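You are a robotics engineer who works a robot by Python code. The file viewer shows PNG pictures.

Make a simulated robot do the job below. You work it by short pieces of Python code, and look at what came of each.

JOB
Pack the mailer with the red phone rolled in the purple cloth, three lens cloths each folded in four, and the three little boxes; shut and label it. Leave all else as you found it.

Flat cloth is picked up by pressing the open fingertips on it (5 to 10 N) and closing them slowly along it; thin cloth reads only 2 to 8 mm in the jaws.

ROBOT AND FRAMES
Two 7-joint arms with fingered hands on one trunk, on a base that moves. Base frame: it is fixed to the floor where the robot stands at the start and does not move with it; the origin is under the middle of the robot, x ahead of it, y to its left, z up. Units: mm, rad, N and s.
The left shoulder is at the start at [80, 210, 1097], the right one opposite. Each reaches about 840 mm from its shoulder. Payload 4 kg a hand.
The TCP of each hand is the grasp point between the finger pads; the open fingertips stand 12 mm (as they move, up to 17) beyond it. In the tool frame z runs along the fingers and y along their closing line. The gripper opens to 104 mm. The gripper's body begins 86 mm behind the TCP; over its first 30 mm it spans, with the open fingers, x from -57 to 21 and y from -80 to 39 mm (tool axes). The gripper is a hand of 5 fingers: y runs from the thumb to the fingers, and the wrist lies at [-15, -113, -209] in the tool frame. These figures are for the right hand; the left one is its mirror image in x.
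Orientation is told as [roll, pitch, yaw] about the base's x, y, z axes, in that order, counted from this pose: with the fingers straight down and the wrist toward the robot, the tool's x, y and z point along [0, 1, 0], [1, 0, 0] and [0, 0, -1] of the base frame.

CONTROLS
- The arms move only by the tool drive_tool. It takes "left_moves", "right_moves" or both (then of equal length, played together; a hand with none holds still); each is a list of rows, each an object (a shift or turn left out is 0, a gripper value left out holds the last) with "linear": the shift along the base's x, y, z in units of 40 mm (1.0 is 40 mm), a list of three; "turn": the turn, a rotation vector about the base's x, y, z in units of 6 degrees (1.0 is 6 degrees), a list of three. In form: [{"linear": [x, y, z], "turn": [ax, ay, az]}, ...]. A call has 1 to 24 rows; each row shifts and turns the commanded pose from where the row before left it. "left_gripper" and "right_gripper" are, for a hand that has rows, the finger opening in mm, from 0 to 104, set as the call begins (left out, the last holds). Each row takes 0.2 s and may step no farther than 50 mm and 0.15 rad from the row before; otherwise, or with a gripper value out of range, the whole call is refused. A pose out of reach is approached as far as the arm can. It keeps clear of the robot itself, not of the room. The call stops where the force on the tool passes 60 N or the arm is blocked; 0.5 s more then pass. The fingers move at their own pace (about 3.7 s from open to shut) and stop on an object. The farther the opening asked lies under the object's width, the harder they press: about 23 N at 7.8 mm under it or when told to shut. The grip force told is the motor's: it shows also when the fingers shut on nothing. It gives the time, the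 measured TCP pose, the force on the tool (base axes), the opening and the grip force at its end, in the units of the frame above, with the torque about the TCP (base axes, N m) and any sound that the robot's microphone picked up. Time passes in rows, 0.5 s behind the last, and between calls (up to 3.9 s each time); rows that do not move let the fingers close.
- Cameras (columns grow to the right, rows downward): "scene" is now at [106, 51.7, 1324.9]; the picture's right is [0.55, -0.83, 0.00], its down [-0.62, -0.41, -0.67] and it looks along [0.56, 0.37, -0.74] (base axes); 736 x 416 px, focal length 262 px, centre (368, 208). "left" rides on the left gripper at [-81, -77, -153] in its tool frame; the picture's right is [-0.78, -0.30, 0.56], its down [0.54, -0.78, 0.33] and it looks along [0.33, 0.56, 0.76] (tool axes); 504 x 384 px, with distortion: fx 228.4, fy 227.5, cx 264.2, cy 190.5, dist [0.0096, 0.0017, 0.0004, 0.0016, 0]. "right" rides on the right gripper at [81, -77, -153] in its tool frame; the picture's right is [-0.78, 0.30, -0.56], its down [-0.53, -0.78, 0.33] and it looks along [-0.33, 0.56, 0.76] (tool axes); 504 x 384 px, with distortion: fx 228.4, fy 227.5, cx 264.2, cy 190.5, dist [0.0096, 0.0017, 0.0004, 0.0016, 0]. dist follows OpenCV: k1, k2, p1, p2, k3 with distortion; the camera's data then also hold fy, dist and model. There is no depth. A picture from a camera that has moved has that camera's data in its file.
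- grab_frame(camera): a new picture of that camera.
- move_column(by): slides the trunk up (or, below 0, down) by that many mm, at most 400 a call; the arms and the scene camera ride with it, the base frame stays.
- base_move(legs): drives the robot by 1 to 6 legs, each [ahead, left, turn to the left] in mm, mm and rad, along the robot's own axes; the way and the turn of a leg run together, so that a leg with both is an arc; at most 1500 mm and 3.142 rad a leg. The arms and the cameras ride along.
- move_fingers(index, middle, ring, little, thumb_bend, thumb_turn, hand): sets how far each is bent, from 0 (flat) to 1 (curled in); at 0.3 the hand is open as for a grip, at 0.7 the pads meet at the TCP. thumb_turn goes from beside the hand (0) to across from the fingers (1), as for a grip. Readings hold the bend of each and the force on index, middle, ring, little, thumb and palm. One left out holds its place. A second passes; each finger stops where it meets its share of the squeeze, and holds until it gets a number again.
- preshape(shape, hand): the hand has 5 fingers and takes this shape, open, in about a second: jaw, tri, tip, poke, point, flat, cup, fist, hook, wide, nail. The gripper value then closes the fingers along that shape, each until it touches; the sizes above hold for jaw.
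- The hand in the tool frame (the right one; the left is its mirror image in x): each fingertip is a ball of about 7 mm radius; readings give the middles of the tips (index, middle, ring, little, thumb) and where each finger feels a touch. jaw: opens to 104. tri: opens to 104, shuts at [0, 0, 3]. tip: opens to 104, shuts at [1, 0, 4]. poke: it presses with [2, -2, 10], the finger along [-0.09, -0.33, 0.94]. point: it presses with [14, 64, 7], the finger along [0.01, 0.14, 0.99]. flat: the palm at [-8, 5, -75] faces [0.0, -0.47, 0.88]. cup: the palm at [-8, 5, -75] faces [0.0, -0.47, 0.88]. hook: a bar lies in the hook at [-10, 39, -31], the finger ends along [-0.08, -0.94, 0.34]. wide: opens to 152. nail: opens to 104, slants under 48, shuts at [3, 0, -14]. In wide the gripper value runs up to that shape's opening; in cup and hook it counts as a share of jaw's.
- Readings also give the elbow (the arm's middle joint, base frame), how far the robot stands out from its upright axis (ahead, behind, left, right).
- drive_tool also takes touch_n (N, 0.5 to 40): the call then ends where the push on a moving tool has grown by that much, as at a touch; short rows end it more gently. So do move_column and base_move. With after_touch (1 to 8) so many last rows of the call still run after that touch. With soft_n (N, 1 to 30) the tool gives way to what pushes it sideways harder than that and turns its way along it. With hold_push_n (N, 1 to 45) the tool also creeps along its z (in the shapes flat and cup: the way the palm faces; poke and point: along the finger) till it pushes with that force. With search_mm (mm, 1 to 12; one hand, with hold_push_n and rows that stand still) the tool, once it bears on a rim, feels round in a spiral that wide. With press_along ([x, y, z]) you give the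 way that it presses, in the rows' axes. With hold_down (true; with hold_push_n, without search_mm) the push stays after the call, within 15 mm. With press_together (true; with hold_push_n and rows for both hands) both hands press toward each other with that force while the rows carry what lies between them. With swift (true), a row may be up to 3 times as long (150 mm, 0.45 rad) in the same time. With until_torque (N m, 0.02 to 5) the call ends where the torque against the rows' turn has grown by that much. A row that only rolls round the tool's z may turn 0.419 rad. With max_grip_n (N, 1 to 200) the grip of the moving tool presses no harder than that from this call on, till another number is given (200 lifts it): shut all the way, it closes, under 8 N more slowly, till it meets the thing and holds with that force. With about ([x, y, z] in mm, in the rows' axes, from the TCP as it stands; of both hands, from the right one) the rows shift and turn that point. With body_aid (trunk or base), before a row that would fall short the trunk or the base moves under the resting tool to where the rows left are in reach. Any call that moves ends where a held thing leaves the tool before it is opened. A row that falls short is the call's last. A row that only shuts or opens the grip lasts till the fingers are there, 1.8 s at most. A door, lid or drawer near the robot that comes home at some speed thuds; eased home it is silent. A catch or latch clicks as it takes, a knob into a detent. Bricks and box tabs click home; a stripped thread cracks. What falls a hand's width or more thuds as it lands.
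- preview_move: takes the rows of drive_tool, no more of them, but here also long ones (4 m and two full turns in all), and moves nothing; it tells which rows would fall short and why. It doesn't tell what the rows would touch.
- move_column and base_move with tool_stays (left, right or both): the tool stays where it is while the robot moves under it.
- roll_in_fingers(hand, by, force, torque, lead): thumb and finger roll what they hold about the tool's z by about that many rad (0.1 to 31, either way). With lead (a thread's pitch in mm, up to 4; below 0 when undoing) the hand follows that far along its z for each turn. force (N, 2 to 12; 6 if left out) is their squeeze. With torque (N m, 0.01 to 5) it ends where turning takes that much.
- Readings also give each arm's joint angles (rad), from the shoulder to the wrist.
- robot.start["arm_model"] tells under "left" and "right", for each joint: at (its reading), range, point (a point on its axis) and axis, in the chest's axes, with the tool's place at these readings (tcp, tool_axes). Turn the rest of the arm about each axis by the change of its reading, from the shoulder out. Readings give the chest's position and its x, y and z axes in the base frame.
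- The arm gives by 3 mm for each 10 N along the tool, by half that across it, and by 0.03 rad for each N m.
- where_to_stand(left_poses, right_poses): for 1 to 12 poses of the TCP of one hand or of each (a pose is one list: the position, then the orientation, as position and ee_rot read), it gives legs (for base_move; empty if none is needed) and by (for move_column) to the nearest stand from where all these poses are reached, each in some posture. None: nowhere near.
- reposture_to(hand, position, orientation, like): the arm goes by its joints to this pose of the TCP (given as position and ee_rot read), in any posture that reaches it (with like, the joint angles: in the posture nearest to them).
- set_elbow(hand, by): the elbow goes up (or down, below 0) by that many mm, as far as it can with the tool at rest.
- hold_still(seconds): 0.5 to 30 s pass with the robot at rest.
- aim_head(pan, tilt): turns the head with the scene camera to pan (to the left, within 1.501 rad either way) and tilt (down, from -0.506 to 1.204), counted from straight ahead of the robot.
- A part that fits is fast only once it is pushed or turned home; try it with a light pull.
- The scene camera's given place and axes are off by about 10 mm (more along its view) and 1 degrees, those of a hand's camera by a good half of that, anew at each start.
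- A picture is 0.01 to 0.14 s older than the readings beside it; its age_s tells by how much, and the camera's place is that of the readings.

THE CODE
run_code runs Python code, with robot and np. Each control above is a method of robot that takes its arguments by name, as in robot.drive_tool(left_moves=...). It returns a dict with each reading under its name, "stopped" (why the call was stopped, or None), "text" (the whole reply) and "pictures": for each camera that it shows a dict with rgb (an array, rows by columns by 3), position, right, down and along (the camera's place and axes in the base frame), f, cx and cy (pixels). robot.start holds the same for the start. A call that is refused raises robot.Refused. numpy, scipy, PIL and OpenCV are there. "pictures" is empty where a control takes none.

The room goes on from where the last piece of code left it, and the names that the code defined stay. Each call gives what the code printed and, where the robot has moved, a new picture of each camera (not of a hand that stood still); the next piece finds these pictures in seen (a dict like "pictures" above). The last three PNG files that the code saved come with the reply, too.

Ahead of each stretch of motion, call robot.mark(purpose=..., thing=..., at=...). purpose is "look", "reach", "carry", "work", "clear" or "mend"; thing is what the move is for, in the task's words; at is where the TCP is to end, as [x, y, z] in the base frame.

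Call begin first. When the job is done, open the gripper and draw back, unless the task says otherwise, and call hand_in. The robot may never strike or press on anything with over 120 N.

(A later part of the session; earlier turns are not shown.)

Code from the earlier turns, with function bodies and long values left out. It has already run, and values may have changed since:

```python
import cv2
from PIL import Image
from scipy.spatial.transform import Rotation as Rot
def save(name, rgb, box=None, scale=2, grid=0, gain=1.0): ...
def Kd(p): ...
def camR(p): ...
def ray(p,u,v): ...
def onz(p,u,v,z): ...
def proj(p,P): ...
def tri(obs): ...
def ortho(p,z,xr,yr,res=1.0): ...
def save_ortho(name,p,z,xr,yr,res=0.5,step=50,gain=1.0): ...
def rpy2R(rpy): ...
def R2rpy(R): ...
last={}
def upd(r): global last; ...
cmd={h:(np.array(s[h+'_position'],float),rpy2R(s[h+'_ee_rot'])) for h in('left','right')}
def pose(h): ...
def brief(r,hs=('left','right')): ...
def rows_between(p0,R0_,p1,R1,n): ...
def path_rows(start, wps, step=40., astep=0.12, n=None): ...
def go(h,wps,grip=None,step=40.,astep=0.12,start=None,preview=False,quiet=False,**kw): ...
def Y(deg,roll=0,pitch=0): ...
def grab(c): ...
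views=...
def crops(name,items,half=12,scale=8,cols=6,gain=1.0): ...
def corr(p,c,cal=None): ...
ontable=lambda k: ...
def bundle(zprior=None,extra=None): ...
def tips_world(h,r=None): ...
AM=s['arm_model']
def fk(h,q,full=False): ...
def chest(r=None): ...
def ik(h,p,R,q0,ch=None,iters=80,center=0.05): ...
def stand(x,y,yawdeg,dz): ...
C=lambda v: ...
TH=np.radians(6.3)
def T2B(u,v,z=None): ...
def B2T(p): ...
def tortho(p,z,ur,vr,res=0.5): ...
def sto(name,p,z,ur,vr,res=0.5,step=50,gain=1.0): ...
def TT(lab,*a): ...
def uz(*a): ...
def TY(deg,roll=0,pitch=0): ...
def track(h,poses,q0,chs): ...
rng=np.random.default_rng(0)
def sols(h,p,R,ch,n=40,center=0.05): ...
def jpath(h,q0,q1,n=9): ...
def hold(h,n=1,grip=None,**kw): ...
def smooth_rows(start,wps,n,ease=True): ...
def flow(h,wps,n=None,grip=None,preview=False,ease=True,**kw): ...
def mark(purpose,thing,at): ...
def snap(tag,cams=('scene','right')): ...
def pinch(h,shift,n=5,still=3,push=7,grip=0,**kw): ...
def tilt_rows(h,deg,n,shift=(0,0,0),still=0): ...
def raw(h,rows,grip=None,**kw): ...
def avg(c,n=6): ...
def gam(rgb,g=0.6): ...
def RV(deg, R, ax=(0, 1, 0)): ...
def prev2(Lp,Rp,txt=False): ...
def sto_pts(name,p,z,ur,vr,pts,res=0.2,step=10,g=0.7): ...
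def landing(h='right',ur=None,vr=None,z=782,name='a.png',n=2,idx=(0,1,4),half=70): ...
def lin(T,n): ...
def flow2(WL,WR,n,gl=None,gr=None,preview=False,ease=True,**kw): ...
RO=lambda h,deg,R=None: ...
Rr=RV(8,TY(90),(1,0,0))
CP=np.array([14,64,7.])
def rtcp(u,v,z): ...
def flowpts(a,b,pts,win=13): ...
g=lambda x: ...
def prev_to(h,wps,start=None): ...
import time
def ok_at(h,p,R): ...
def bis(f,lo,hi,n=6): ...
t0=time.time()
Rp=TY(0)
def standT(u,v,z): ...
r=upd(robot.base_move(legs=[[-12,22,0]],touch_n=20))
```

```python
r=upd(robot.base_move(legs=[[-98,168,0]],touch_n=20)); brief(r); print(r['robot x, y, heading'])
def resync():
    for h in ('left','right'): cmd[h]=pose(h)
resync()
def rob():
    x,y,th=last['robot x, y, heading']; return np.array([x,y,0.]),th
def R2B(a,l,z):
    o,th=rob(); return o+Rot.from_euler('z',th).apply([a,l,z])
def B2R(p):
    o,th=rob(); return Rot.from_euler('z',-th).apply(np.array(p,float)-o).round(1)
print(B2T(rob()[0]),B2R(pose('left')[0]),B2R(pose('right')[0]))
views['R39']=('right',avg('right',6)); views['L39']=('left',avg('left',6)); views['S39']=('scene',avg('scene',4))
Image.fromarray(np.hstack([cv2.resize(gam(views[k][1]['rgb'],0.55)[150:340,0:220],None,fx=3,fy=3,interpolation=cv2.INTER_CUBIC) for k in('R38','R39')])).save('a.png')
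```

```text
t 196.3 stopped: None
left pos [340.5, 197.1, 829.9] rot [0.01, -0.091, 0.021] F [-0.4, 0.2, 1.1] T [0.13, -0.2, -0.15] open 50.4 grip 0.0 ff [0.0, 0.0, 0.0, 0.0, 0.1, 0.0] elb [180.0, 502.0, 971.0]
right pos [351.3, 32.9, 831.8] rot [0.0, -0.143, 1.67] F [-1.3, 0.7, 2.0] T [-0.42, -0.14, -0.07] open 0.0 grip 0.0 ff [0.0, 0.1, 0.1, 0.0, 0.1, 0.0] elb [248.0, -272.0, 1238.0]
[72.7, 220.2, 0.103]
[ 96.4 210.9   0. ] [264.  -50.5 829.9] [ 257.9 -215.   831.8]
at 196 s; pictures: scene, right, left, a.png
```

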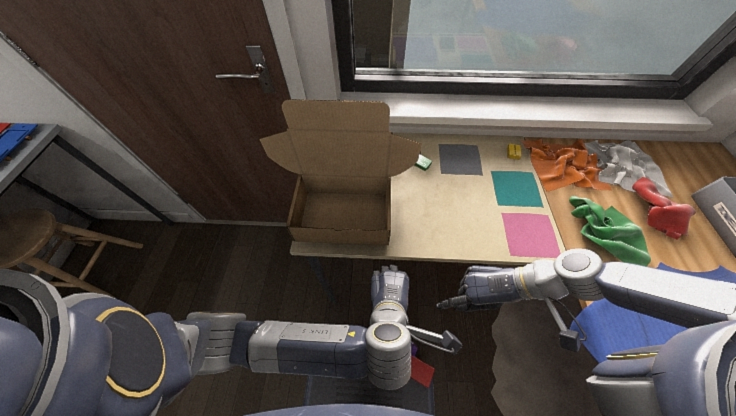

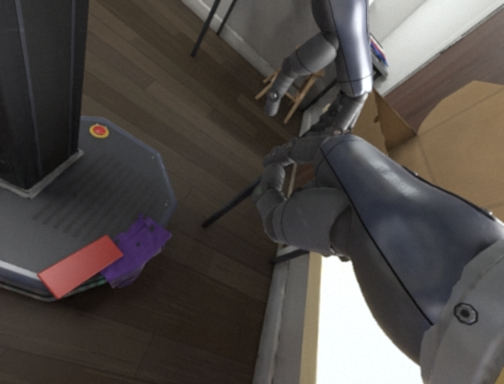

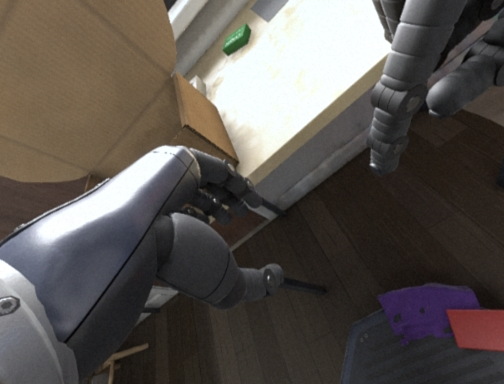

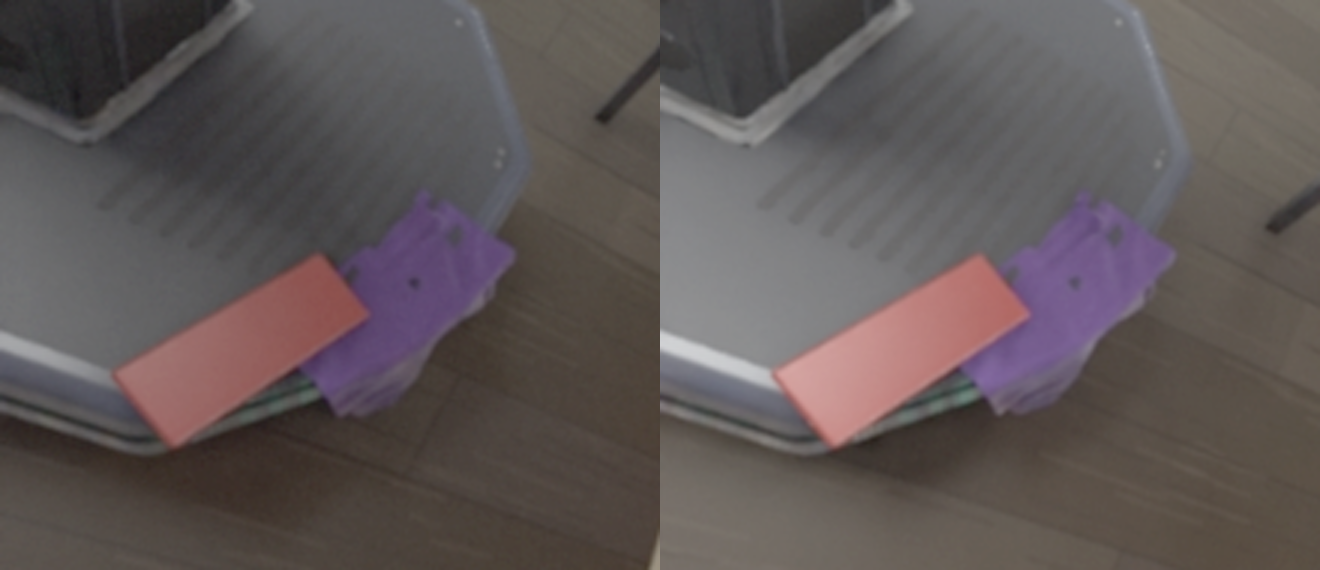

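```python
mark('mend','red phone and purple cloth',R2B(230,-200,500))
r=upd(robot.set_elbow(hand='right',by=-220)); brief(r,('right',)); print(r['right_joint angles'],B2R(r['right_elbow']))
r=upd(robot.move_column(by=-310)); brief(r); resync()
print(B2R(pose('left')[0]),B2R(pose('right')[0]),last['chest position'])
views['R40']=('right',avg('right',6)); views['L40']=('left',avg('left',6)); views['S40']=('scene',avg('scene',4))
save('r.png',gam(views['R40'][1]['rgb'],0.6),None,2.5)
save('l.png',gam(views['L40'][1]['rgb'],0.6),(250,184,504,384),4)
```

```text
t 198.0 stopped: None
right pos [351.1, 32.7, 831.8] rot [0.0, -0.143, 1.669] F [-1.4, 1.3, 0.6] T [-0.25, -0.03, -0.1] open 0.0 grip 0.1 ff [0.0, 0.1, 0.1, 0.1, 0.1, 0.0] elb [111.0, -224.0, 1095.0]
  > right hand out of reach, approached as far as the arm can: row 1
[1.864, 0.951, -2.142, 1.82, -1.515, 1.182, 1.548] [  -7.6 -445.7 1095. ]
t 202.3 stopped: None
left pos [339.4, 197.3, 520.5] rot [0.009, -0.091, 0.021] F [0.3, -0.7, 1.0] T [0.06, -0.03, 0.08] open 50.4 grip 0.0 ff [0.1, 0.0, 0.0, 0.0, 0.1, 0.0] elb [181.0, 502.0, 662.0]
right pos [350.6, 33.3, 523.0] rot [0.0, -0.143, 1.67] F [0.6, -1.5, 1.2] T [-0.05, 0.07, 0.05] open 0.0 grip 0.2 ff [0.0, 0.1, 0.0, 0.0, 0.1, 0.0] elb [112.0, -225.0, 786.0]
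[262.9 -50.1 520.5] [ 257.2 -214.4  523. ] [74.3, 218.2, 950.7]
at 202 s; pictures: scene, right, left, r.png, l.png
```

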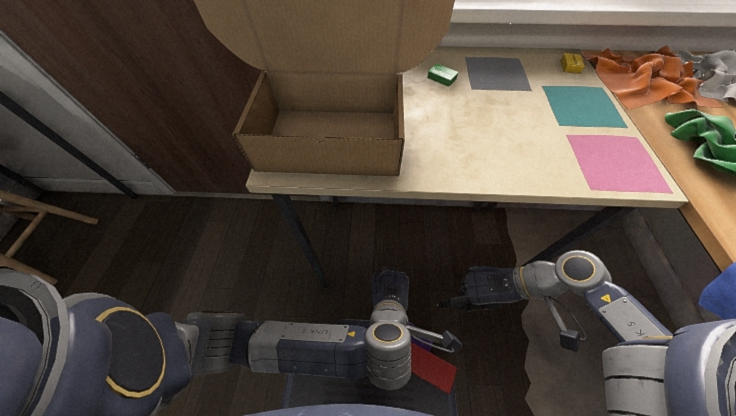

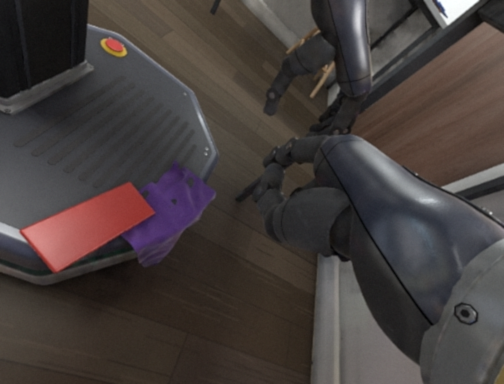

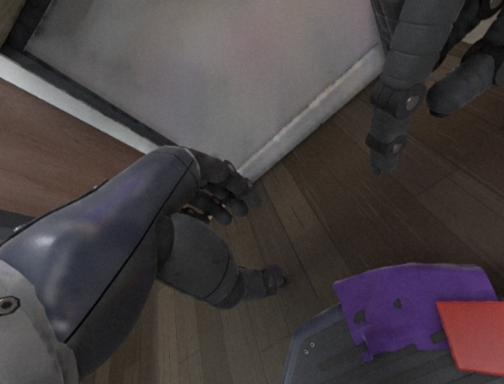

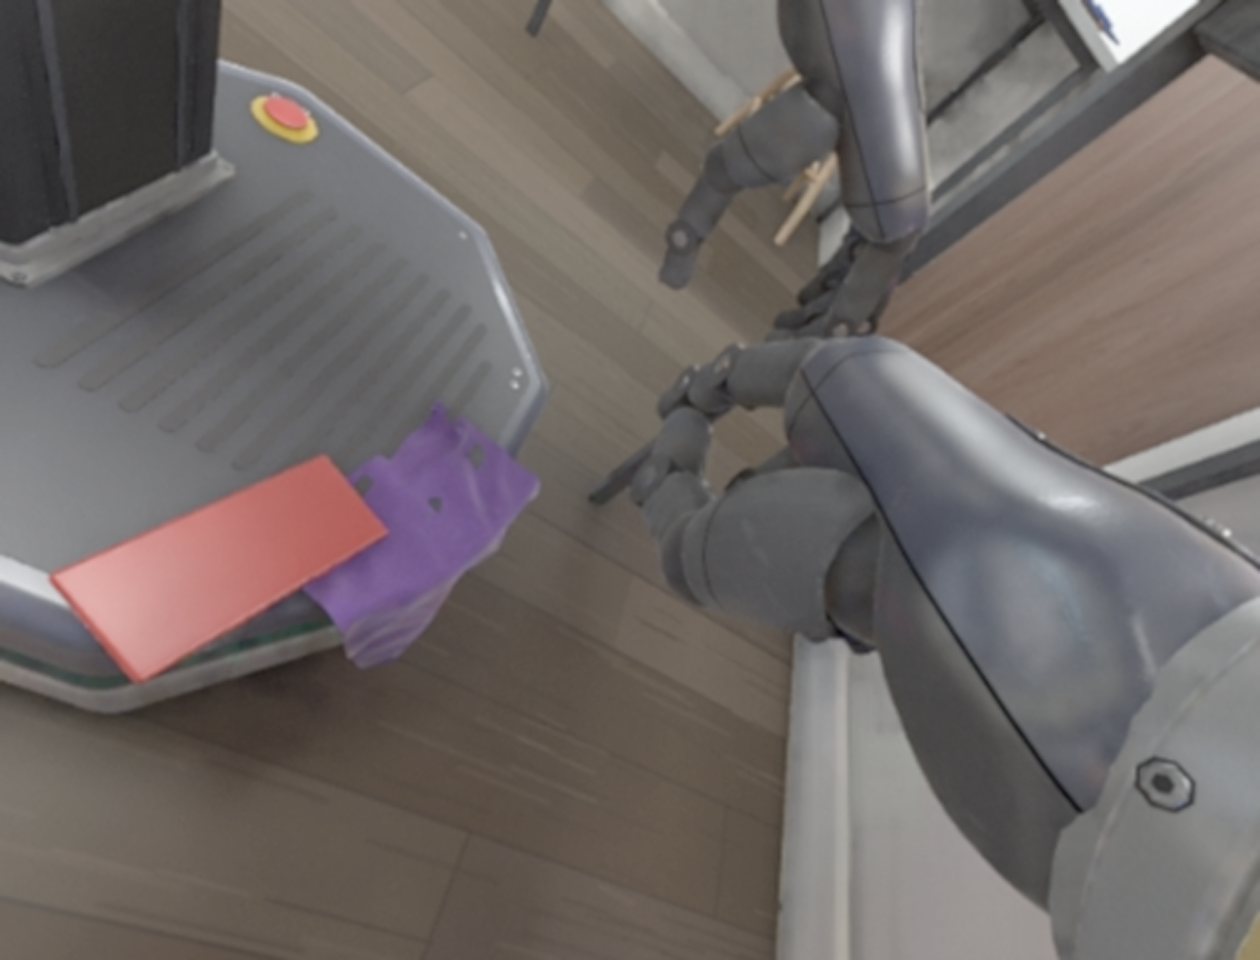

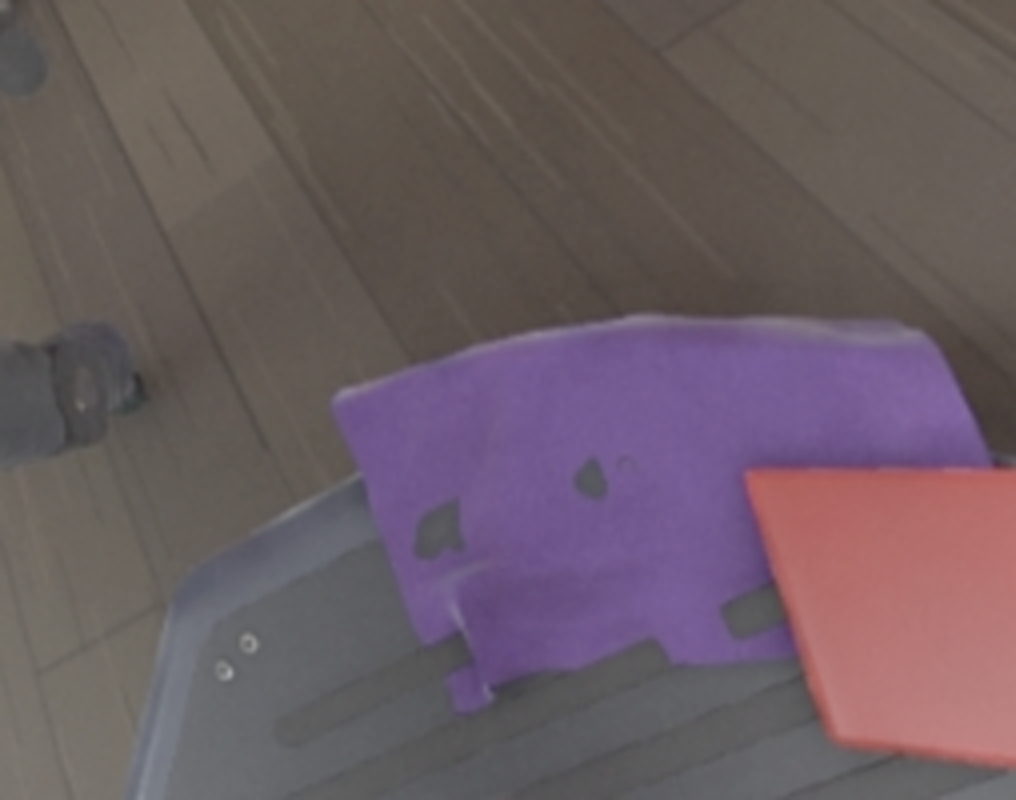

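```python
def redquad(key,roi):
    rgb=views[key][1]['rgb'].astype(float); s=6
    x0,y0,x1,y1=roi
    im=cv2.resize(rgb[y0:y1,x0:x1],None,fx=s,fy=s,interpolation=cv2.INTER_CUBIC)
    f=im[...,0]-im[...,2]
    m=(f>0.45*np.percentile(f[f>12],60)).astype(np.uint8)
    c=max(cv2.findContours(m,cv2.RETR_EXTERNAL,cv2.CHAIN_APPROX_NONE)[0],key=cv2.contourArea)[:,0].astype(float)
    return (c+0.5)/s-0.5+[x0,y0]
def TR(lab,*a):
    X,e=tri([(C(v),u,w) for v,u,w in a]); print(lab,B2R(X),e); return X
r2=lambda x,y:('R40',x/2.5-0.3,y/2.5-0.3); l4=lambda x,y:('L40',250+x/4-0.375,184+y/4-0.375)
TR('phone in-front',r2(388,532),l4(746,472)); TR('phone in-back',r2(326,455),l4(833,742))
TR('cloth fold corner',r2(538,485),l4(333,398)); TR('hole',r2(435,503),l4(591,480)); TR('screw1',r2(517,372),l4(224,671)); TR('screw2',r2(515,385),l4(248,644)); TR('cloth corner',r2(436,403),l4(456,712))
for z in (254,258,262):
    c=redquad('R40',(10,170,170,285)); X=np.array([B2R(onz(C('R40'),a,b,z)) for a,b in c[::3]])[:,:2]
    print(z,cv2.minAreaRect(X.astype(np.float32)))
def sro(name,p,z,ar,lr,res=0.5,step=20,g=0.6,pts=None):
    A=np.arange(ar[1],ar[0],-res); L=np.arange(lr[1],lr[0],-res)
    LL,AA=np.meshgrid(L,A); o,th=rob()
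    Pw=o+Rot.from_euler('z',th).apply(np.c_[AA.ravel(),LL.ravel(),np.full(AA.size,z)])
    uv=proj(p,Pw).astype(np.float32).reshape(*AA.shape,2)
    im=cv2.remap(gam(p['rgb'],g),uv[...,0],uv[...,1],cv2.INTER_CUBIC)
    for a in range(int(np.ceil(ar[0]/step))*step,int(ar[1]),step):
        y=int((ar[1]-a)/res); cv2.line(im,(0,y),(12,y),(255,255,0),1); cv2.putText(im,str(a),(14,y+4),0,0.4,(255,255,0),1)
        for l in range(int(np.ceil(lr[0]/step))*step,int(lr[1]),step): cv2.circle(im,(int((lr[1]-l)/res),y),1,(0,255,255),-1)
    for l in range(int(np.ceil(lr[0]/step))*step,int(lr[1]),step):
        x=int((lr[1]-l)/res); cv2.putText(im,str(l),(x-12,12),0,0.4,(255,255,0),1)
    cv2.circle(im,(int(lr[1]/res),int(ar[1]/res)),int(270/res),(0,255,0),1)
    if pts is not None:
        for q in pts: cv2.circle(im,(int((lr[1]-q[1])/res),int((ar[1]-q[0])/res)),int(7/res),(255,255,0),1)
    Image.fromarray(im).save(name)
sro('a.png',C('R40'),256,(20,320),(-300,60),0.4)
sro('b.png',C('L40'),256,(20,320),(-300,60),0.4)
```

```text
phone in-front [ 190.3 -120.9  261. ] [1.4, 1.4]
phone in-back [127.4 -92.5 260.8] [2.3, 2.3]
cloth fold corner [275.7  -3.3 241. ] [0.5, 0.5]
hole [207.4 -77.  250.7] [1.1, 1.1]
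screw1 [206.   92.1 248.1] [1.6, 1.6]
screw2 [210.9  78.1 246.2] [1.8, 1.8]
cloth corner [164.5  11.5 242.5] [1.2, 1.2]
254 ((129.99249267578125, -171.8088836669922), (151.33265686035156, 73.3377914428711), 66.31354522705078)
258 ((130.47055053710938, -173.18405151367188), (149.85873413085938, 72.58786010742188), 66.3753890991211)
262 ((131.01441955566406, -174.54885864257812), (148.3809356689453, 71.8811264038086), 66.33851623535156)
at 202 s; pictures: a.png, b.png
```

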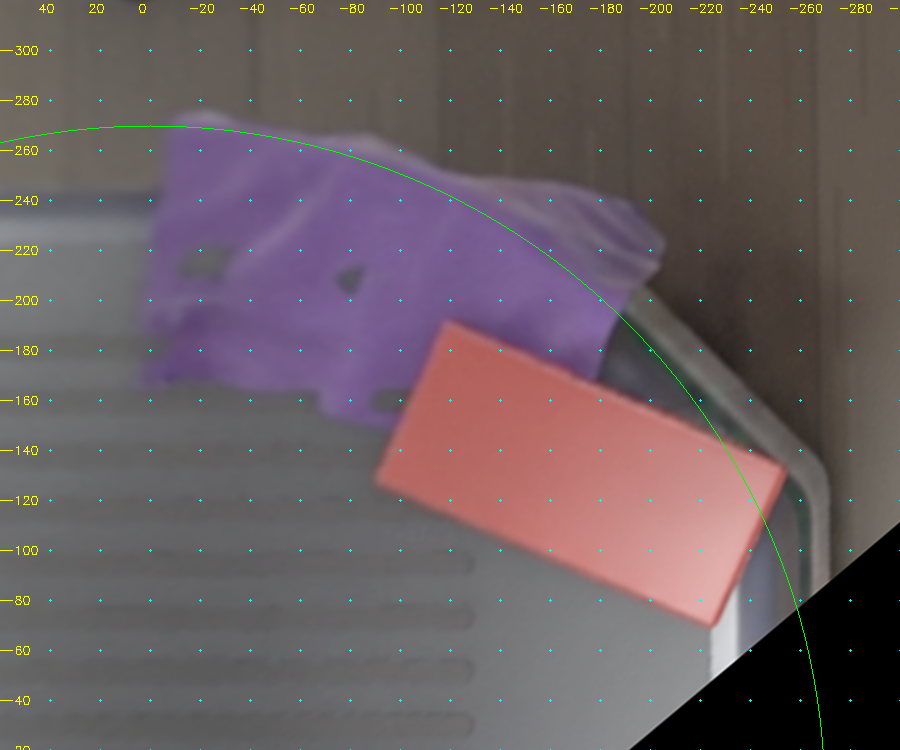

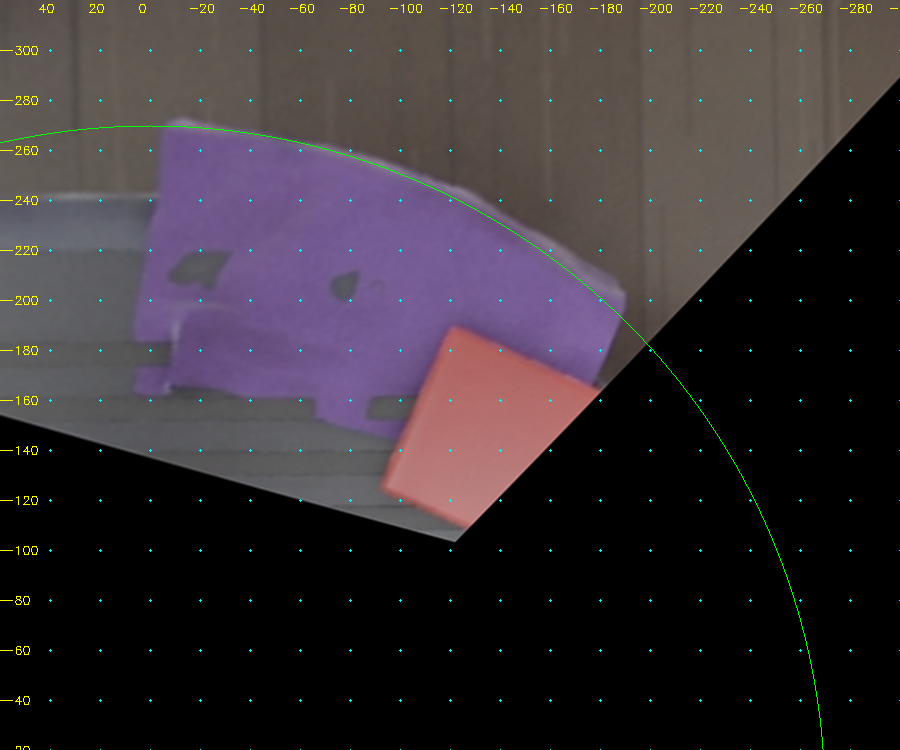

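```python
def RY(deg): return Rot.from_euler('z',rob()[1]).as_matrix()@rpy2R(np.radians([0,0,deg]))
PL=R2B(186,-18,300); PR=R2B(128,-179,310)
WL=[(R2B(215,-10,400),RY(-45)),(PL,RY(-53))]
WR=[(R2B(200,-200,420),RY(25)),(PR,RY(-23.6))]
flow2(WL,WR,22,preview=True)
for h,p,R in (('left',PL,RY(-53)),('right',PR,RY(-23.6))):
    print(h,last[h+'_joint angles'])
    for s in sols(h,p,R,chest(),n=25)[:6]: print('  ',round(s[0],2),s[1],np.round(s[2],2).tolist(),B2R(s[3]))
```

```text
max step 18 mm 0.096 rad: left hand would fall short: row 14, 15, 16, 17, 18, 19, 20 (row 14: joint 3 at its end (1 is at the shoulder); short by 14.0 mm and 0.052 rad; another posture of the arm reaches the last pose; with body_aid the robot looks for a place from which the rows are in reach)
right hand would fall short: row 6, 7, 8, 9, 10, 11, 12, 13, 14, 15, 16, 17, 18, 19, 20, 21, 22 (row 6: joint 1, 3 at its end (1 is at the shoulder); short by 3.0 mm and 0.017 rad; another posture of the arm reaches the last pose; with body_aid the robot looks for a place from which the rows are in reach)
left fingertips at the last pose, as now bent (base frame): [[278.0, 194.0, 295.0], [291.0, 205.0, 295.0], [303.0, 216.0, 298.0], [316.0, 225.0, 311.0], [238.0, 246.0, 296.0]]
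right fingertips at the last pose, as now bent (base frame): [[282.0, 49.0, 309.0], [209.0, 48.0, 367.0], [203.0, 34.0, 372.0], [198.0, 23.0, 376.0], [254.0, 63.0, 336.0]]
left [0.618, 0.237, -2.154, 1.831, -0.538, -1.618, 1.422]
   0.75 2 [-0.31, -0.4, -0.39, 1.26, 0.11, -0.26, -0.39] [-44.8 255.1 682. ]
   0.65 2 [0.15, -0.5, -0.51, 1.26, 0.51, -0.34, -1.13] [-78.6 191.8 696. ]
   0.38 5 [0.62, -0.64, -0.5, 1.26, -2.48, 0.5, 1.41] [-82.9 101.5 720.8]
right [1.861, 0.953, -2.142, 1.822, -1.513, 1.178, 1.55]
   0.5 2 [-0.78, -0.65, -0.33, 1.36, 2.07, 1.01, -0.95] [ -54.8 -356.6  722.4]
   0.46 2 [-0.57, -0.7, -0.33, 1.36, -1.21, -0.88, 2.12] [ -90.5 -330.3  731.6]
   0.3 2 [0.29, -0.86, -0.16, 1.36, 1.07, 0.27, -0.95] [-150.1 -148.2  768.4]
   0.27 2 [0.54, -0.88, -0.09, 1.36, 0.09, 0.16, -0.18] [-130.   -90.   774.5]
   0.26 2 [0.71, -0.89, -0.03, 1.36, -0.77, 0.21, 0.52] [-106.2  -54.2  776.7]
at 202 s; pictures: scene
```

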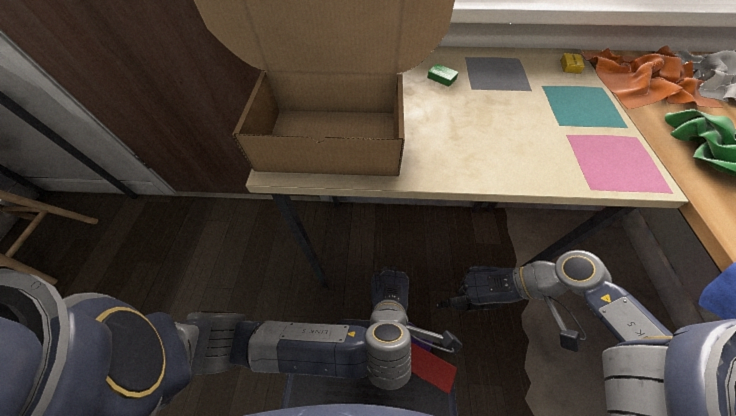

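```python
def jpathR(h,q0,q1,n=7):
    cp,cR=chest()
    for t in np.linspace(0,1,n):
        q=np.array(q0)*(1-t)+np.array(q1)*t
        p,R,pts,_=fk(h,q,True); print('%.2f'%t,'tcp',B2R(cp+cR@p).round(),'z',np.round(cR@R[:,2],2).tolist(),'el',B2R(cp+cR@pts[3]).round(),'wr',B2R(cp+cR@pts[5]).round())
PL=R2B(190,-10,345); PR=R2B(135,-190,345)
qL=ik('left',PL,RY(-53),[-0.31,-0.4,-0.39,1.26,0.11,-0.26,-0.39]); print(qL[:4])
qR=ik('right',PR,RY(-23.6),[-0.57,-0.7,-0.33,1.36,-1.21,-0.88,2.12]); print(qR[:4])
jpathR('left',last['left_joint angles'],qL[0]); jpathR('right',last['right_joint angles'],qR[0])
```

```text
(array([-0.4, -0.5, -0.3,  1.5,  0.1, -0.4, -0.4]), np.float64(4.878068871290766e-13), np.float64(0.6744748762827043), 2)
(array([-0.6, -0.8, -0.3,  1.5, -1.2, -0.9,  2. ]), np.float64(4.2335233396547006e-13), np.float64(0.36217359250435455), 2)
0.00 tcp [262. -51. 521.] z [0.09, 0.01, -1.0] el [136. 268. 663.] wr [131. -28. 719.]
0.17 tcp [ 249. -104.  513.] z [-0.02, -0.04, -1.0] el [108. 242. 654.] wr [150. -48. 723.]
0.33 tcp [ 231. -139.  500.] z [-0.1, -0.09, -0.99] el [ 73. 226. 651.] wr [164. -54. 713.]
0.50 tcp [ 213. -153.  477.] z [-0.15, -0.13, -0.98] el [ 35. 221. 654.] wr [169. -47. 686.]
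0.67 tcp [ 199. -140.  441.] z [-0.15, -0.14, -0.98] el [ -2. 227. 663.] wr [165. -22. 646.]
0.83 tcp [190. -94. 394.] z [-0.1, -0.11, -0.99] el [-35. 244. 676.] wr [152.  22. 598.]
1.00 tcp [190. -10. 345.] z [0.0, 0.0, -1.0] el [-61. 271. 694.] wr [134.  90. 554.]
0.00 tcp [ 256. -216.  523.] z [-0.01, 0.14, -0.99] el [  -7. -449.  784.] wr [ 270. -358.  713.]
0.17 tcp [418. -69. 613.] z [0.32, 0.47, -0.82] el [  83. -403.  716.] wr [ 349. -262.  734.]
0.33 tcp [481.  46. 714.] z [0.43, 0.72, -0.55] el [ 117. -317.  670.] wr [ 366. -161.  738.]
0.50 tcp [488. 101. 722.] z [0.44, 0.79, -0.43] el [  83. -238.  651.] wr [329. -76. 712.]
0.67 tcp [429. 112. 607.] z [0.37, 0.73, -0.57] el [   4. -211.  659.] wr [242. -28. 659.]
0.83 tcp [284.  34. 439.] z [0.18, 0.5, -0.85] el [ -74. -252.  695.] wr [125. -48. 597.]
1.00 tcp [ 135. -190.  345.] z [0.0, 0.0, -1.0] el [-106. -343.  752.] wr [  25. -158.  554.]
at 202 s; pictures: none, as the robot has not moved
```

```python
def pathpts(h,q0,q1,n=13):
    cp,cR=chest(); out=[]
    for t in np.linspace(0,1,n):
        q=np.array(q0)*(1-t)+np.array(q1)*t
        p,R,pts,_=fk(h,q,True); out.append([B2R(cp+cR@p),B2R(cp+cR@pts[3]),B2R(cp+cR@pts[5])])
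    return np.array(out)
q0=np.array(last['right_joint angles']); res=[]
rg=np.array(AM['right']['range'])
for a,l,z,yaw in [(135,-190,345,-23.6),(150,-210,360,0),(170,-230,380,20),(190,-240,400,45),(135,-200,350,30),(150,-200,350,60)]:
    p=R2B(a,l,z); R=RY(yaw)
    for i in range(40):
        qi=rg[:,0]+(rg[:,1]-rg[:,0])*(0.1+0.8*rng.random(7))
        q,err,mg,j,el,wr=ik('right',p,R,qi,iters=50,center=0.01)
        if err>1.5 or mg<0.15: continue
        Pp=pathpts('right',q0,q); t=Pp[:,0]
        L=np.linalg.norm(np.diff(t,axis=0),axis=1).sum()
        res.append((L,(a,l,z,yaw),q,t[:,0].max(),t[:,1].max(),t[:,1].min(),t[:,2].min(),Pp[:,1,1].min(),Pp[:,1,1].max(),mg))
res.sort(key=lambda r:r[0])
for r_ in res[:14]: print(round(r_[0]),r_[1],np.round(r_[2],2).tolist(),np.round(r_[3:],1).tolist())
```

```text
725 (150, -200, 350, 60) [0.76, -0.55, 0.18, 1.54, -2.44, 1.35, 0.89] [499.5, -198.0, -226.0, 350.0, -449.2, -90.2, 0.4]
730 (190, -240, 400, 45) [0.42, -0.58, 0.34, 1.71, -2.26, 1.25, 1.31] [503.3, -149.9, -240.0, 400.0, -449.2, -132.9, 0.6]
765 (190, -240, 400, 45) [0.21, -0.63, 0.4, 1.71, -2.17, 1.14, 1.4] [502.5, -113.6, -240.0, 400.0, -449.2, -154.9, 0.5]
788 (150, -200, 350, 60) [0.25, -0.62, 0.3, 1.54, -2.21, 1.14, 1.1] [505.2, -112.1, -215.6, 350.0, -449.2, -151.3, 0.5]
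792 (170, -230, 380, 20) [0.76, -0.73, 0.22, 1.69, -2.19, 0.99, 1.34] [519.6, -169.8, -230.0, 380.0, -449.2, -63.9, 0.4]
800 (190, -240, 400, 45) [0.03, -0.68, 0.44, 1.71, -2.1, 1.05, 1.47] [498.3, -78.7, -240.0, 400.0, -449.2, -167.8, 0.5]
800 (150, -200, 350, 60) [0.19, -0.64, 0.31, 1.54, -2.18, 1.11, 1.12] [504.0, -96.6, -215.6, 350.0, -449.2, -157.6, 0.5]
812 (135, -200, 350, 30) [0.82, -0.73, 0.24, 1.57, -2.18, 1.07, 1.05] [518.0, -183.1, -229.0, 350.0, -449.2, -54.3, 0.4]
857 (150, -210, 360, 0) [1.17, -0.82, 0.16, 1.62, -2.12, 0.89, 1.16] [522.8, -194.0, -302.7, 360.0, -449.2, 2.0, 0.3]
857 (150, -210, 360, 0) [1.17, -0.82, 0.16, 1.62, -2.11, 0.89, 1.16] [522.9, -193.9, -302.6, 360.0, -449.2, 2.0, 0.3]
910 (170, -230, 380, 20) [-0.06, -0.87, 0.25, 1.69, -1.99, 0.47, 1.77] [506.2, -24.9, -230.0, 380.0, -449.2, -162.8, 0.3]
972 (135, -200, 350, 30) [-0.18, -0.89, 0.18, 1.57, -1.73, 0.38, 1.45] [494.5, 22.8, -215.6, 350.0, -449.2, -174.8, 0.3]
974 (135, -190, 345, -23.6) [0.29, -0.94, -0.13, 1.54, -1.76, -0.21, 1.87] [551.4, -61.5, -215.6, 345.0, -449.2, -122.1, 0.2]
979 (135, -190, 345, -23.6) [0.26, -0.93, -0.14, 1.54, -1.73, -0.23, 1.85] [550.4, -55.7, -215.6, 345.0, -449.2, -126.1, 0.2]
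at 202 s; pictures: none, as the robot has not moved
```

```python
from scipy.optimize import minimize
o_,th_=rob(); Mr=Rot.from_euler('z',-th_).as_matrix()
def pp(h,q0,q1,n=8):
    cp,cR=chest(); out=[]
    for t in np.linspace(0,1,n):
        p,R,pts,_=fk(h,q0*(1-t)+q1*t,True)
        out.append([Mr@(cp+cR@x-o_) for x in (p,pts[3],pts[5])])
    return np.array(out)
def cost(qm,h,q0,q1):
    Pp=np.concatenate([pp(h,q0,qm),pp(h,qm,q1)[1:]]); t=Pp[:,0]; w=Pp[:,2]; e=Pp[:,1]
    c=np.linalg.norm(np.diff(t,axis=0),axis=1).sum()+0.5*np.linalg.norm(np.diff(w,axis=0),axis=1).sum()+30*(np.abs(qm-q0).max()+np.abs(qm-q1).max())
    c+=3*np.maximum(t[:,0]-320,0).sum()+3*np.maximum(t[:,1]+160,0).sum()+3*np.maximum(340-t[:,2],0).sum()+2*np.maximum(e[:,1]+190,0).sum()+2*np.maximum(-455-e[:,1],0).sum()
    c+=1000*np.maximum(rg[:,0]+0.1-qm,0).sum()+1000*np.maximum(qm-rg[:,1]+0.1,0).sum()
    return c
t0=time.time(); best=[]
for q1 in (qR[0],):
    for i in range(5):
        x0=(q0+q1)/2+rng.normal(0,0.6,7)
        r_=minimize(cost,x0,args=('right',q0,q1),method='Powell',options=dict(maxfev=900))
        best.append((r_.fun,r_.x,q1)); print(round(r_.fun),np.round(r_.x,2).tolist(),round(time.time()-t0))
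        if time.time()-t0>45: break
best.sort(key=lambda b:b[0]); qm=best[0][1]
jpathR('right',q0,qm); jpathR('right',qm,best[0][2])
```

```text
2997 [-0.03, -0.38, 0.96, 1.17, -2.38, 2.01, 2.9] 3
2564 [1.66, -0.02, 0.34, 0.99, -2.59, 1.91, 2.9] 6
3938 [1.77, 0.05, -0.36, 0.85, -2.76, -0.01, 0.55] 9
3353 [1.77, 0.18, -1.22, 0.13, -2.76, -1.32, 0.7] 12
3365 [-0.0, -0.99, 1.56, 2.22, -0.59, 1.91, 2.9] 16
0.00 tcp [ 256. -216.  523.] z [-0.01, 0.14, -0.99] el [  -7. -449.  784.] wr [ 270. -358.  713.]
0.17 tcp [ 351. -305.  543.] z [0.06, 0.04, -1.0] el [   7. -417.  741.] wr [ 308. -422.  746.]
0.33 tcp [ 379. -396.  559.] z [0.02, 0.07, -1.0] el [  24. -378.  704.] wr [ 295. -494.  759.]
0.50 tcp [ 346. -458.  543.] z [-0.04, 0.28, -0.96] el [  42. -333.  677.] wr [ 239. -552.  734.]
0.67 tcp [ 280. -463.  498.] z [0.0, 0.61, -0.79] el [  60. -285.  659.] wr [ 154. -570.  670.]
0.83 tcp [ 212. -404.  446.] z [0.19, 0.87, -0.45] el [  76. -237.  650.] wr [  61. -529.  582.]
1.00 tcp [ 164. -298.  416.] z [0.48, 0.88, -0.0] el [  89. -190.  651.] wr [ -20. -426.  499.]
0.00 tcp [ 164. -298.  416.] z [0.48, 0.88, -0.0] el [  89. -190.  651.] wr [ -20. -426.  499.]
0.17 tcp [ 234. -292.  359.] z [0.31, 0.88, -0.37] el [  67. -152.  656.] wr [  75. -406.  496.]
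0.33 tcp [ 296. -265.  337.] z [0.24, 0.74, -0.63] el [  21. -132.  667.] wr [ 141. -349.  497.]
0.50 tcp [ 328. -216.  337.] z [0.25, 0.59, -0.77] el [ -36. -143.  682.] wr [ 166. -274.  502.]
0.67 tcp [ 309. -169.  342.] z [0.25, 0.45, -0.86] el [ -87. -187.  702.] wr [ 146. -204.  513.]
0.83 tcp [ 239. -152.  342.] z [0.17, 0.27, -0.95] el [-114. -258.  725.] wr [  93. -161.  530.]
1.00 tcp [ 135. -190.  345.] z [0.0, 0.0, -1.0] el [-106. -343.  752.] wr [  25. -158.  554.]
at 202 s; pictures: none, as the robot has not moved
```

```python
from scipy.optimize import least_squares
def resid(x,h,q0,pT,RT):
    qm=x[:7]; q1=x[7:]
    Pp=np.concatenate([pp(h,q0,qm,6),pp(h,qm,q1,7)[1:]]); t=Pp[:,0]; w=Pp[:,2]; e=Pp[:,1]
    cp,cR=chest(); p,R=fk(h,q1)
    r=[np.diff(t,axis=0).ravel()*0.6,np.diff(w,axis=0).ravel()*0.3,8*(qm-q0),8*(q1-qm),
       np.maximum(t[:,0]-330,0)*3,np.maximum(w[:,0]-330,0)*3,np.maximum(t[:,1]+160,0)*3,np.maximum(340-t[:,2],0)*3,np.maximum(e[:,1]+170,0),np.maximum(-455-e[:,1],0)*2,
       np.maximum(np.tile(rg[:,0],2)+0.15-x,0)*2000,np.maximum(x-np.tile(rg[:,1],2)+0.15,0)*2000,
       (cp+cR@p-pT)*5,Rot.from_matrix(cR@R@RT.T).as_rotvec()*1000]
    return np.concatenate(r)
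out=[]; t0=time.time()
for q1 in ([-0.6,-0.8,-0.3,1.5,-1.2,-0.9,2.0],[-0.78,-0.65,-0.33,1.36,2.07,1.01,-0.95],[0.3,-0.9,-0.15,1.5,-1.75,-0.2,1.85]):
    for qm0 in ([1.2,0.2,-0.7,1.3,-1.5,1.5,1.5],[0.3,-0.1,0.3,1.3,-1.8,1.5,1.8],[-0.8,-0.4,1.0,1.5,-2.0,1.4,1.7],[1.6,0.0,-0.9,1.2,-1.5,0.8,1.5]):
        s=least_squares(resid,np.r_[qm0,q1],args=('right',q0,PR,RY(-23.6)),max_nfev=25)
        out.append((s.cost,s.x)); print(round(np.sqrt(2*s.cost)),np.round(s.x[:7],2).tolist(),np.round(s.x[7:],2).tolist(),round(time.time()-t0))
out.sort(key=lambda a:a[0]); x=out[0][1]
jpathR('right',q0,x[:7]); jpathR('right',x[:7],x[7:])
```

```text
231 [1.72, 0.18, -0.13, 0.74, -2.43, 1.86, 2.85] [0.08, -0.9, -0.15, 1.58, -1.32, -0.34, 1.59] 1
354 [0.75, -0.29, 0.71, 2.42, -0.9, 1.87, 2.85] [0.3, -0.95, -0.06, 1.53, -2.43, -0.11, 2.52] 1
354 [0.76, -0.28, 0.7, 2.42, -0.9, 1.87, 2.85] [0.31, -0.95, -0.06, 1.53, -2.5, -0.1, 2.58] 2
231 [1.72, 0.18, -0.13, 0.74, -2.43, 1.86, 2.85] [0.08, -0.9, -0.15, 1.58, -1.32, -0.34, 1.59] 2
254 [1.72, -0.07, -1.14, 1.26, -0.26, 1.88, 2.85] [-1.72, -0.62, -0.14, 1.56, 2.59, 1.44, -0.65] 3
254 [1.72, -0.07, -1.14, 1.26, -0.25, 1.88, 2.85] [-1.72, -0.62, -0.14, 1.56, 2.59, 1.44, -0.65] 4
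254 [1.72, -0.08, -1.12, 1.27, -0.21, 1.88, 2.85] [-1.72, -0.62, -0.15, 1.56, 2.59, 1.44, -0.65] 4
178 [1.72, -0.04, -0.76, 0.18, -1.19, 1.87, 2.85] [-1.7, -0.61, -0.16, 1.54, 2.57, 1.43, -0.65] 5
224 [1.53, 0.3, -0.76, 1.28, -2.71, 1.86, 2.85] [0.41, -0.94, -0.05, 1.55, -2.71, -0.03, 2.71] 6
353 [0.8, -0.25, 0.64, 2.42, -0.93, 1.87, 2.85] [0.34, -0.95, -0.04, 1.54, -2.71, -0.06, 2.78] 7
353 [0.8, -0.25, 0.64, 2.42, -0.92, 1.87, 2.85] [0.34, -0.95, -0.04, 1.54, -2.71, -0.06, 2.78] 7
231 [1.72, 0.19, -0.14, 0.75, -2.43, 1.86, 2.85] [0.1, -0.91, -0.15, 1.57, -1.33, -0.33, 1.59] 8
0.00 tcp [ 256. -216.  523.] z [-0.01, 0.14, -0.99] el [  -7. -449.  784.] wr [ 270. -358.  713.]
0.17 tcp [ 306. -248.  510.] z [-0.16, 0.27, -0.95] el [   5. -418.  742.] wr [ 299. -415.  681.]
0.33 tcp [ 334. -266.  502.] z [-0.25, 0.55, -0.8] el [  19. -380.  707.] wr [ 298. -462.  632.]
0.50 tcp [ 344. -266.  495.] z [-0.22, 0.85, -0.48] el [  33. -335.  679.] wr [ 268. -482.  562.]
0.67 tcp [ 342. -249.  489.] z [-0.05, 1.0, -0.02] el [  47. -287.  660.] wr [ 219. -453.  478.]
0.83 tcp [ 331. -219.  483.] z [0.19, 0.86, 0.47] el [  60. -236.  651.] wr [ 163. -367.  402.]
1.00 tcp [ 312. -175.  480.] z [0.41, 0.42, 0.81] el [  71. -184.  651.] wr [ 115. -230.  357.]
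0.00 tcp [ 312. -175.  480.] z [0.41, 0.42, 0.81] el [  71. -184.  651.] wr [ 115. -230.  357.]
0.17 tcp [ 337. -158.  520.] z [0.42, 0.59, 0.69] el [  46. -166.  655.] wr [ 151. -195.  375.]
0.33 tcp [ 336. -153.  548.] z [0.63, 0.52, 0.58] el [   3. -175.  662.] wr [ 148. -147.  401.]
0.50 tcp [ 321. -171.  536.] z [0.88, 0.34, 0.32] el [ -33. -221.  672.] wr [ 114. -115.  432.]
0.67 tcp [ 297. -189.  475.] z [0.96, 0.22, -0.19] el [ -35. -293.  684.] wr [  71. -112.  468.]
0.83 tcp [ 240. -188.  392.] z [0.62, 0.19, -0.76] el [  14. -364.  698.] wr [  40. -132.  509.]
1.00 tcp [ 136. -190.  345.] z [-0.01, -0.0, -1.0] el [ 107. -399.  715.] wr [  28. -158.  555.]
at 202 s; pictures: none, as the robot has not moved
```

```python
PRf=R2B(128,-179,310)
def pv(h,wps,n=24):
    rows,end,_=smooth_rows(cmd[h],wps,n,True)
    t=robot.preview_move(**{h+'_moves':rows})['text'].split('\n')[0]; return t[:170]
for w1,y1,w2,y2 in [((290,-290,280),60,(200,-260,300),20),((290,-290,240),60,(230,-300,290),20),((290,-230,300),70,(210,-230,300),40),((300,-200,290),90,(200,-200,300),60),((310,-250,290),45,(220,-240,300),0),((300,-330,260),75,(170,-330,280),45)]:
    print(w1,y1,w2,y2,pv('right',[(R2B(*w1),RY(y1)),(R2B(*w2),RY(y2)),(PRf,RY(-23.6))]))
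PLf=R2B(186,-18,300)
for w1,y1,w2,y2 in [((310,60,290),-40,(230,20,300),-50),((330,100,270),-50,(240,40,300),-53),((290,20,300),-30,(230,0,300),-45),((300,150,290),-60,(220,70,300),-60),((280,-20,320),-53,(220,-18,300),-53),((230,40,430),-30,(200,10,340),-50)]:
    print(w1,y1,w2,y2,pv('left',[(R2B(*w1),RY(y1)),(R2B(*w2),RY(y2)),(PLf,RY(-53))]))
```

```text
(290, -290, 280) 60 (200, -260, 300) 20 right hand would fall short: row 12, 13, 14, 15, 16, 17, 18, 19, 20, 21, 22, 23, 24 (row 12: joint 1, 3 at its end (1 is at the shoulder); short by 4.0 mm and 0.017 rad; 
(290, -290, 240) 60 (230, -300, 290) 20 right hand would fall short: row 14, 15, 16, 17, 18, 19, 20, 21, 22, 23, 24 (row 14: joint 1, 3 at its end (1 is at the shoulder); short by 8.0 mm and 0.052 rad; another 
(290, -230, 300) 70 (210, -230, 300) 40 right hand would fall short: row 11, 12, 13, 14, 15, 16, 17, 18, 19, 20, 21, 22, 23, 24 (row 11: joint 1, 3 at its end (1 is at the shoulder); short by 22.0 mm and 0.105 
(300, -200, 290) 90 (200, -200, 300) 60 right hand would fall short: row 10, 11, 12, 13, 14, 15, 16, 17, 18, 19, 20, 21, 22, 23, 24 (row 10: joint 1, 3 at its end (1 is at the shoulder); short by 12.0 mm and 0.
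(310, -250, 290) 45 (220, -240, 300) 0 right hand would fall short: row 14, 15, 16, 17, 18, 19, 20, 21, 22, 23, 24 (row 14: joint 1, 3 at its end (1 is at the shoulder); short by 11.0 mm and 0.087 rad; another
(300, -330, 260) 75 (170, -330, 280) 45 right hand would fall short: row 12, 13, 14, 15, 16, 17, 18, 19, 20, 21, 22, 23, 24 (row 12: joint 1, 3 at its end (1 is at the shoulder); short by 18.0 mm and 0.052 rad;
(310, 60, 290) -40 (230, 20, 300) -50 left hand would fall short: row 18, 19, 20, 21, 22, 23 (row 18: joint 3 at its end (1 is at the shoulder); short by 10.0 mm and 0.017 rad; another posture of the arm reac
(330, 100, 270) -50 (240, 40, 300) -53 left hand would fall short: row 18, 19, 20, 21, 22, 23 (row 18: joint 3 at its end (1 is at the shoulder); short by 8.0 mm and 0.0 rad; another posture of the arm reaches
(290, 20, 300) -30 (230, 0, 300) -45 left hand would fall short: row 20, 21, 22, 23, 24 (row 20: joint 3 at its end (1 is at the shoulder); short by 15.0 mm and 0.052 rad; another posture of the arm reaches 
(300, 150, 290) -60 (220, 70, 300) -60 left hand would fall short: row 4, 5, 6, 7, 8, 9, 10, 11, 12, 13, 14 (row 4: joint 3 at its end (1 is at the shoulder); short by 26.0 mm and 0.052 rad; another posture of
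(280, -20, 320) -53 (220, -18, 300) -53 left hand would fall short: row 22, 23, 24 (row 22: joint 3 at its end (1 is at the shoulder); short by 6.0 mm and 0.0 rad; another posture of the arm reaches the last po
(230, 40, 430) -30 (200, 10, 340) -50 left hand would fall short: row 8, 9, 10, 11, 12, 13, 14, 15, 16, 17, 18, 19 (row 8: joint 3 at its end (1 is at the shoulder); short by 9.0 mm and 0.035 rad; another pos
at 202 s; pictures: scene
```

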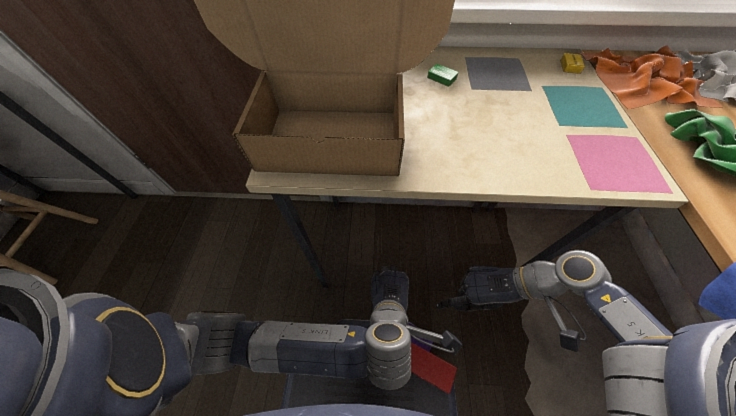

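```python
def cont(h,q,wps,start=None,center=0.01):
    rows,end,PQ=smooth_rows(start or cmd[h],wps,16,False); worst=0
    for p,R in PQ[1:]:
        q,err,mg,j,el,wr=ik(h,p,R,q,iters=22,center=center); worst=max(worst,err)
    return q,worst
def score(h,qa,qb):
    Pp=pp(h,qa,qb,11); t=Pp[:,0]
    return np.linalg.norm(np.diff(t,axis=0),axis=1).sum(),t.min(0).round().tolist(),t.max(0).round().tolist(),Pp[:,2].max(0).round().tolist()
t0=time.time()
outR=[]
tg=[]
for yaw,pos in ((-23.6,(135,-190,345)),(20,(170,-230,360)),(45,(220,-260,360))):
    for j1 in (-1.2,-0.7,-0.2,0.4):
        for wr in ([-1.2,-0.9,2.0],[-2.2,1.0,1.3],[1.0,-0.9,-1.0]):
            q,err,mg,j,el,w=ik('right',R2B(*pos),RY(yaw),[j1,-0.6,0.2,1.5]+wr,iters=50,center=0.0)
            if err<1.5 and mg>0.15: tg.append((yaw,pos,q))
for w,y in [((290,-290,300),60),((300,-330,330),75),((310,-250,330),45),((320,-230,380),90),((300,-200,330),60),((260,-300,330),90),((330,-280,380),30)]:
    qa,e=cont('right',np.array(last['right_joint angles']),[(R2B(*w),RY(y))])
    for yaw,pos,qb in tg:
        s=score('right',qa,qb); outR.append((s[0],w,y,round(e),np.round(qa,2).tolist(),yaw,np.round(qb,2).tolist(),s[1:]))
outR.sort(key=lambda a:a[0])
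for o in outR[:6]: print(o)
for o in [o for o in outR if o[5]<0][:4]: print(o)
print(time.time()-t0)
```

```text
(np.float64(660.8182714631521), (320, -230, 380), 90, 0, [1.41, 0.81, -2.14, 1.26, -1.48, 0.9, 1.39], 45, [0.32, -0.43, 0.4, 1.5, -2.26, 1.19, 1.3], ([220.0, -260.0, 360.0], [504.0, -82.0, 526.0], [413.0, -254.0, 662.0]))
(np.float64(672.1678803080445), (300, -330, 330), 75, 0, [1.57, 0.77, -2.11, 0.96, -1.28, 0.91, 1.11], 45, [0.32, -0.43, 0.4, 1.5, -2.26, 1.19, 1.3], ([220.0, -330.0, 330.0], [498.0, -118.0, 480.0], [398.0, -284.0, 605.0]))
(np.float64(700.3479263902658), (290, -290, 300), 60, 0, [1.69, 0.7, -2.28, 1.01, -1.22, 0.63, 1.24], 45, [0.32, -0.43, 0.4, 1.5, -2.26, 1.19, 1.3], ([220.0, -290.0, 300.0], [510.0, -110.0, 484.0], [386.0, -270.0, 602.0]))
(np.float64(702.1729967616342), (260, -300, 330), 90, 0, [1.59, 0.8, -2.24, 1.07, -1.34, 0.93, 1.02], 45, [0.32, -0.43, 0.4, 1.5, -2.26, 1.19, 1.3], ([220.0, -300.0, 330.0], [496.0, -102.0, 493.0], [401.0, -273.0, 621.0]))
(np.float64(715.8472772083169), (330, -280, 380), 30, 0, [1.8, 0.86, -2.42, 1.48, -2.02, 0.28, 2.59], 45, [0.32, -0.43, 0.4, 1.5, -2.26, 1.19, 1.3], ([220.0, -280.0, 360.0], [561.0, -176.0, 550.0], [395.0, -279.0, 689.0]))
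(np.float64(735.9828541583126), (300, -200, 330), 60, 0, [1.56, 0.75, -2.45, 1.29, -1.49, 0.36, 1.75], 45, [0.32, -0.43, 0.4, 1.5, -2.26, 1.19, 1.3], ([220.0, -260.0, 330.0], [526.0, -68.0, 525.0], [394.0, -223.0, 645.0]))
(np.float64(800.3702287310402), (300, -330, 330), 75, 0, [1.57, 0.77, -2.11, 0.96, -1.28, 0.91, 1.11], -23.6, [0.93, -0.96, 0.04, 1.54, -1.56, 0.34, 1.13], ([135.0, -330.0, 330.0], [534.0, -125.0, 490.0], [360.0, -158.0, 566.0]))
(np.float64(821.6409154578123), (300, -330, 330), 75, 0, [1.57, 0.77, -2.11, 0.96, -1.28, 0.91, 1.11], -23.6, [0.79, -0.96, 0.0, 1.54, -1.4, 0.22, 1.09], ([135.0, -330.0, 330.0], [534.0, -101.0, 495.0], [362.0, -156.0, 566.0]))
(np.float64(830.7043787085565), (290, -290, 300), 60, 0, [1.69, 0.7, -2.28, 1.01, -1.22, 0.63, 1.24], -23.6, [0.93, -0.96, 0.04, 1.54, -1.56, 0.34, 1.13], ([135.0, -290.0, 300.0], [545.0, -120.0, 496.0], [352.0, -158.0, 570.0]))
(np.float64(843.0285752874415), (290, -290, 300), 60, 0, [1.69, 0.7, -2.28, 1.01, -1.22, 0.63, 1.24], -23.6, [0.79, -0.96, 0.0, 1.54, -1.4, 0.22, 1.09], ([135.0, -290.0, 300.0], [543.0, -96.0, 499.0], [353.0, -151.0, 571.0]))
1.6141204833984375
at 202 s; pictures: none, as the robot has not moved
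```

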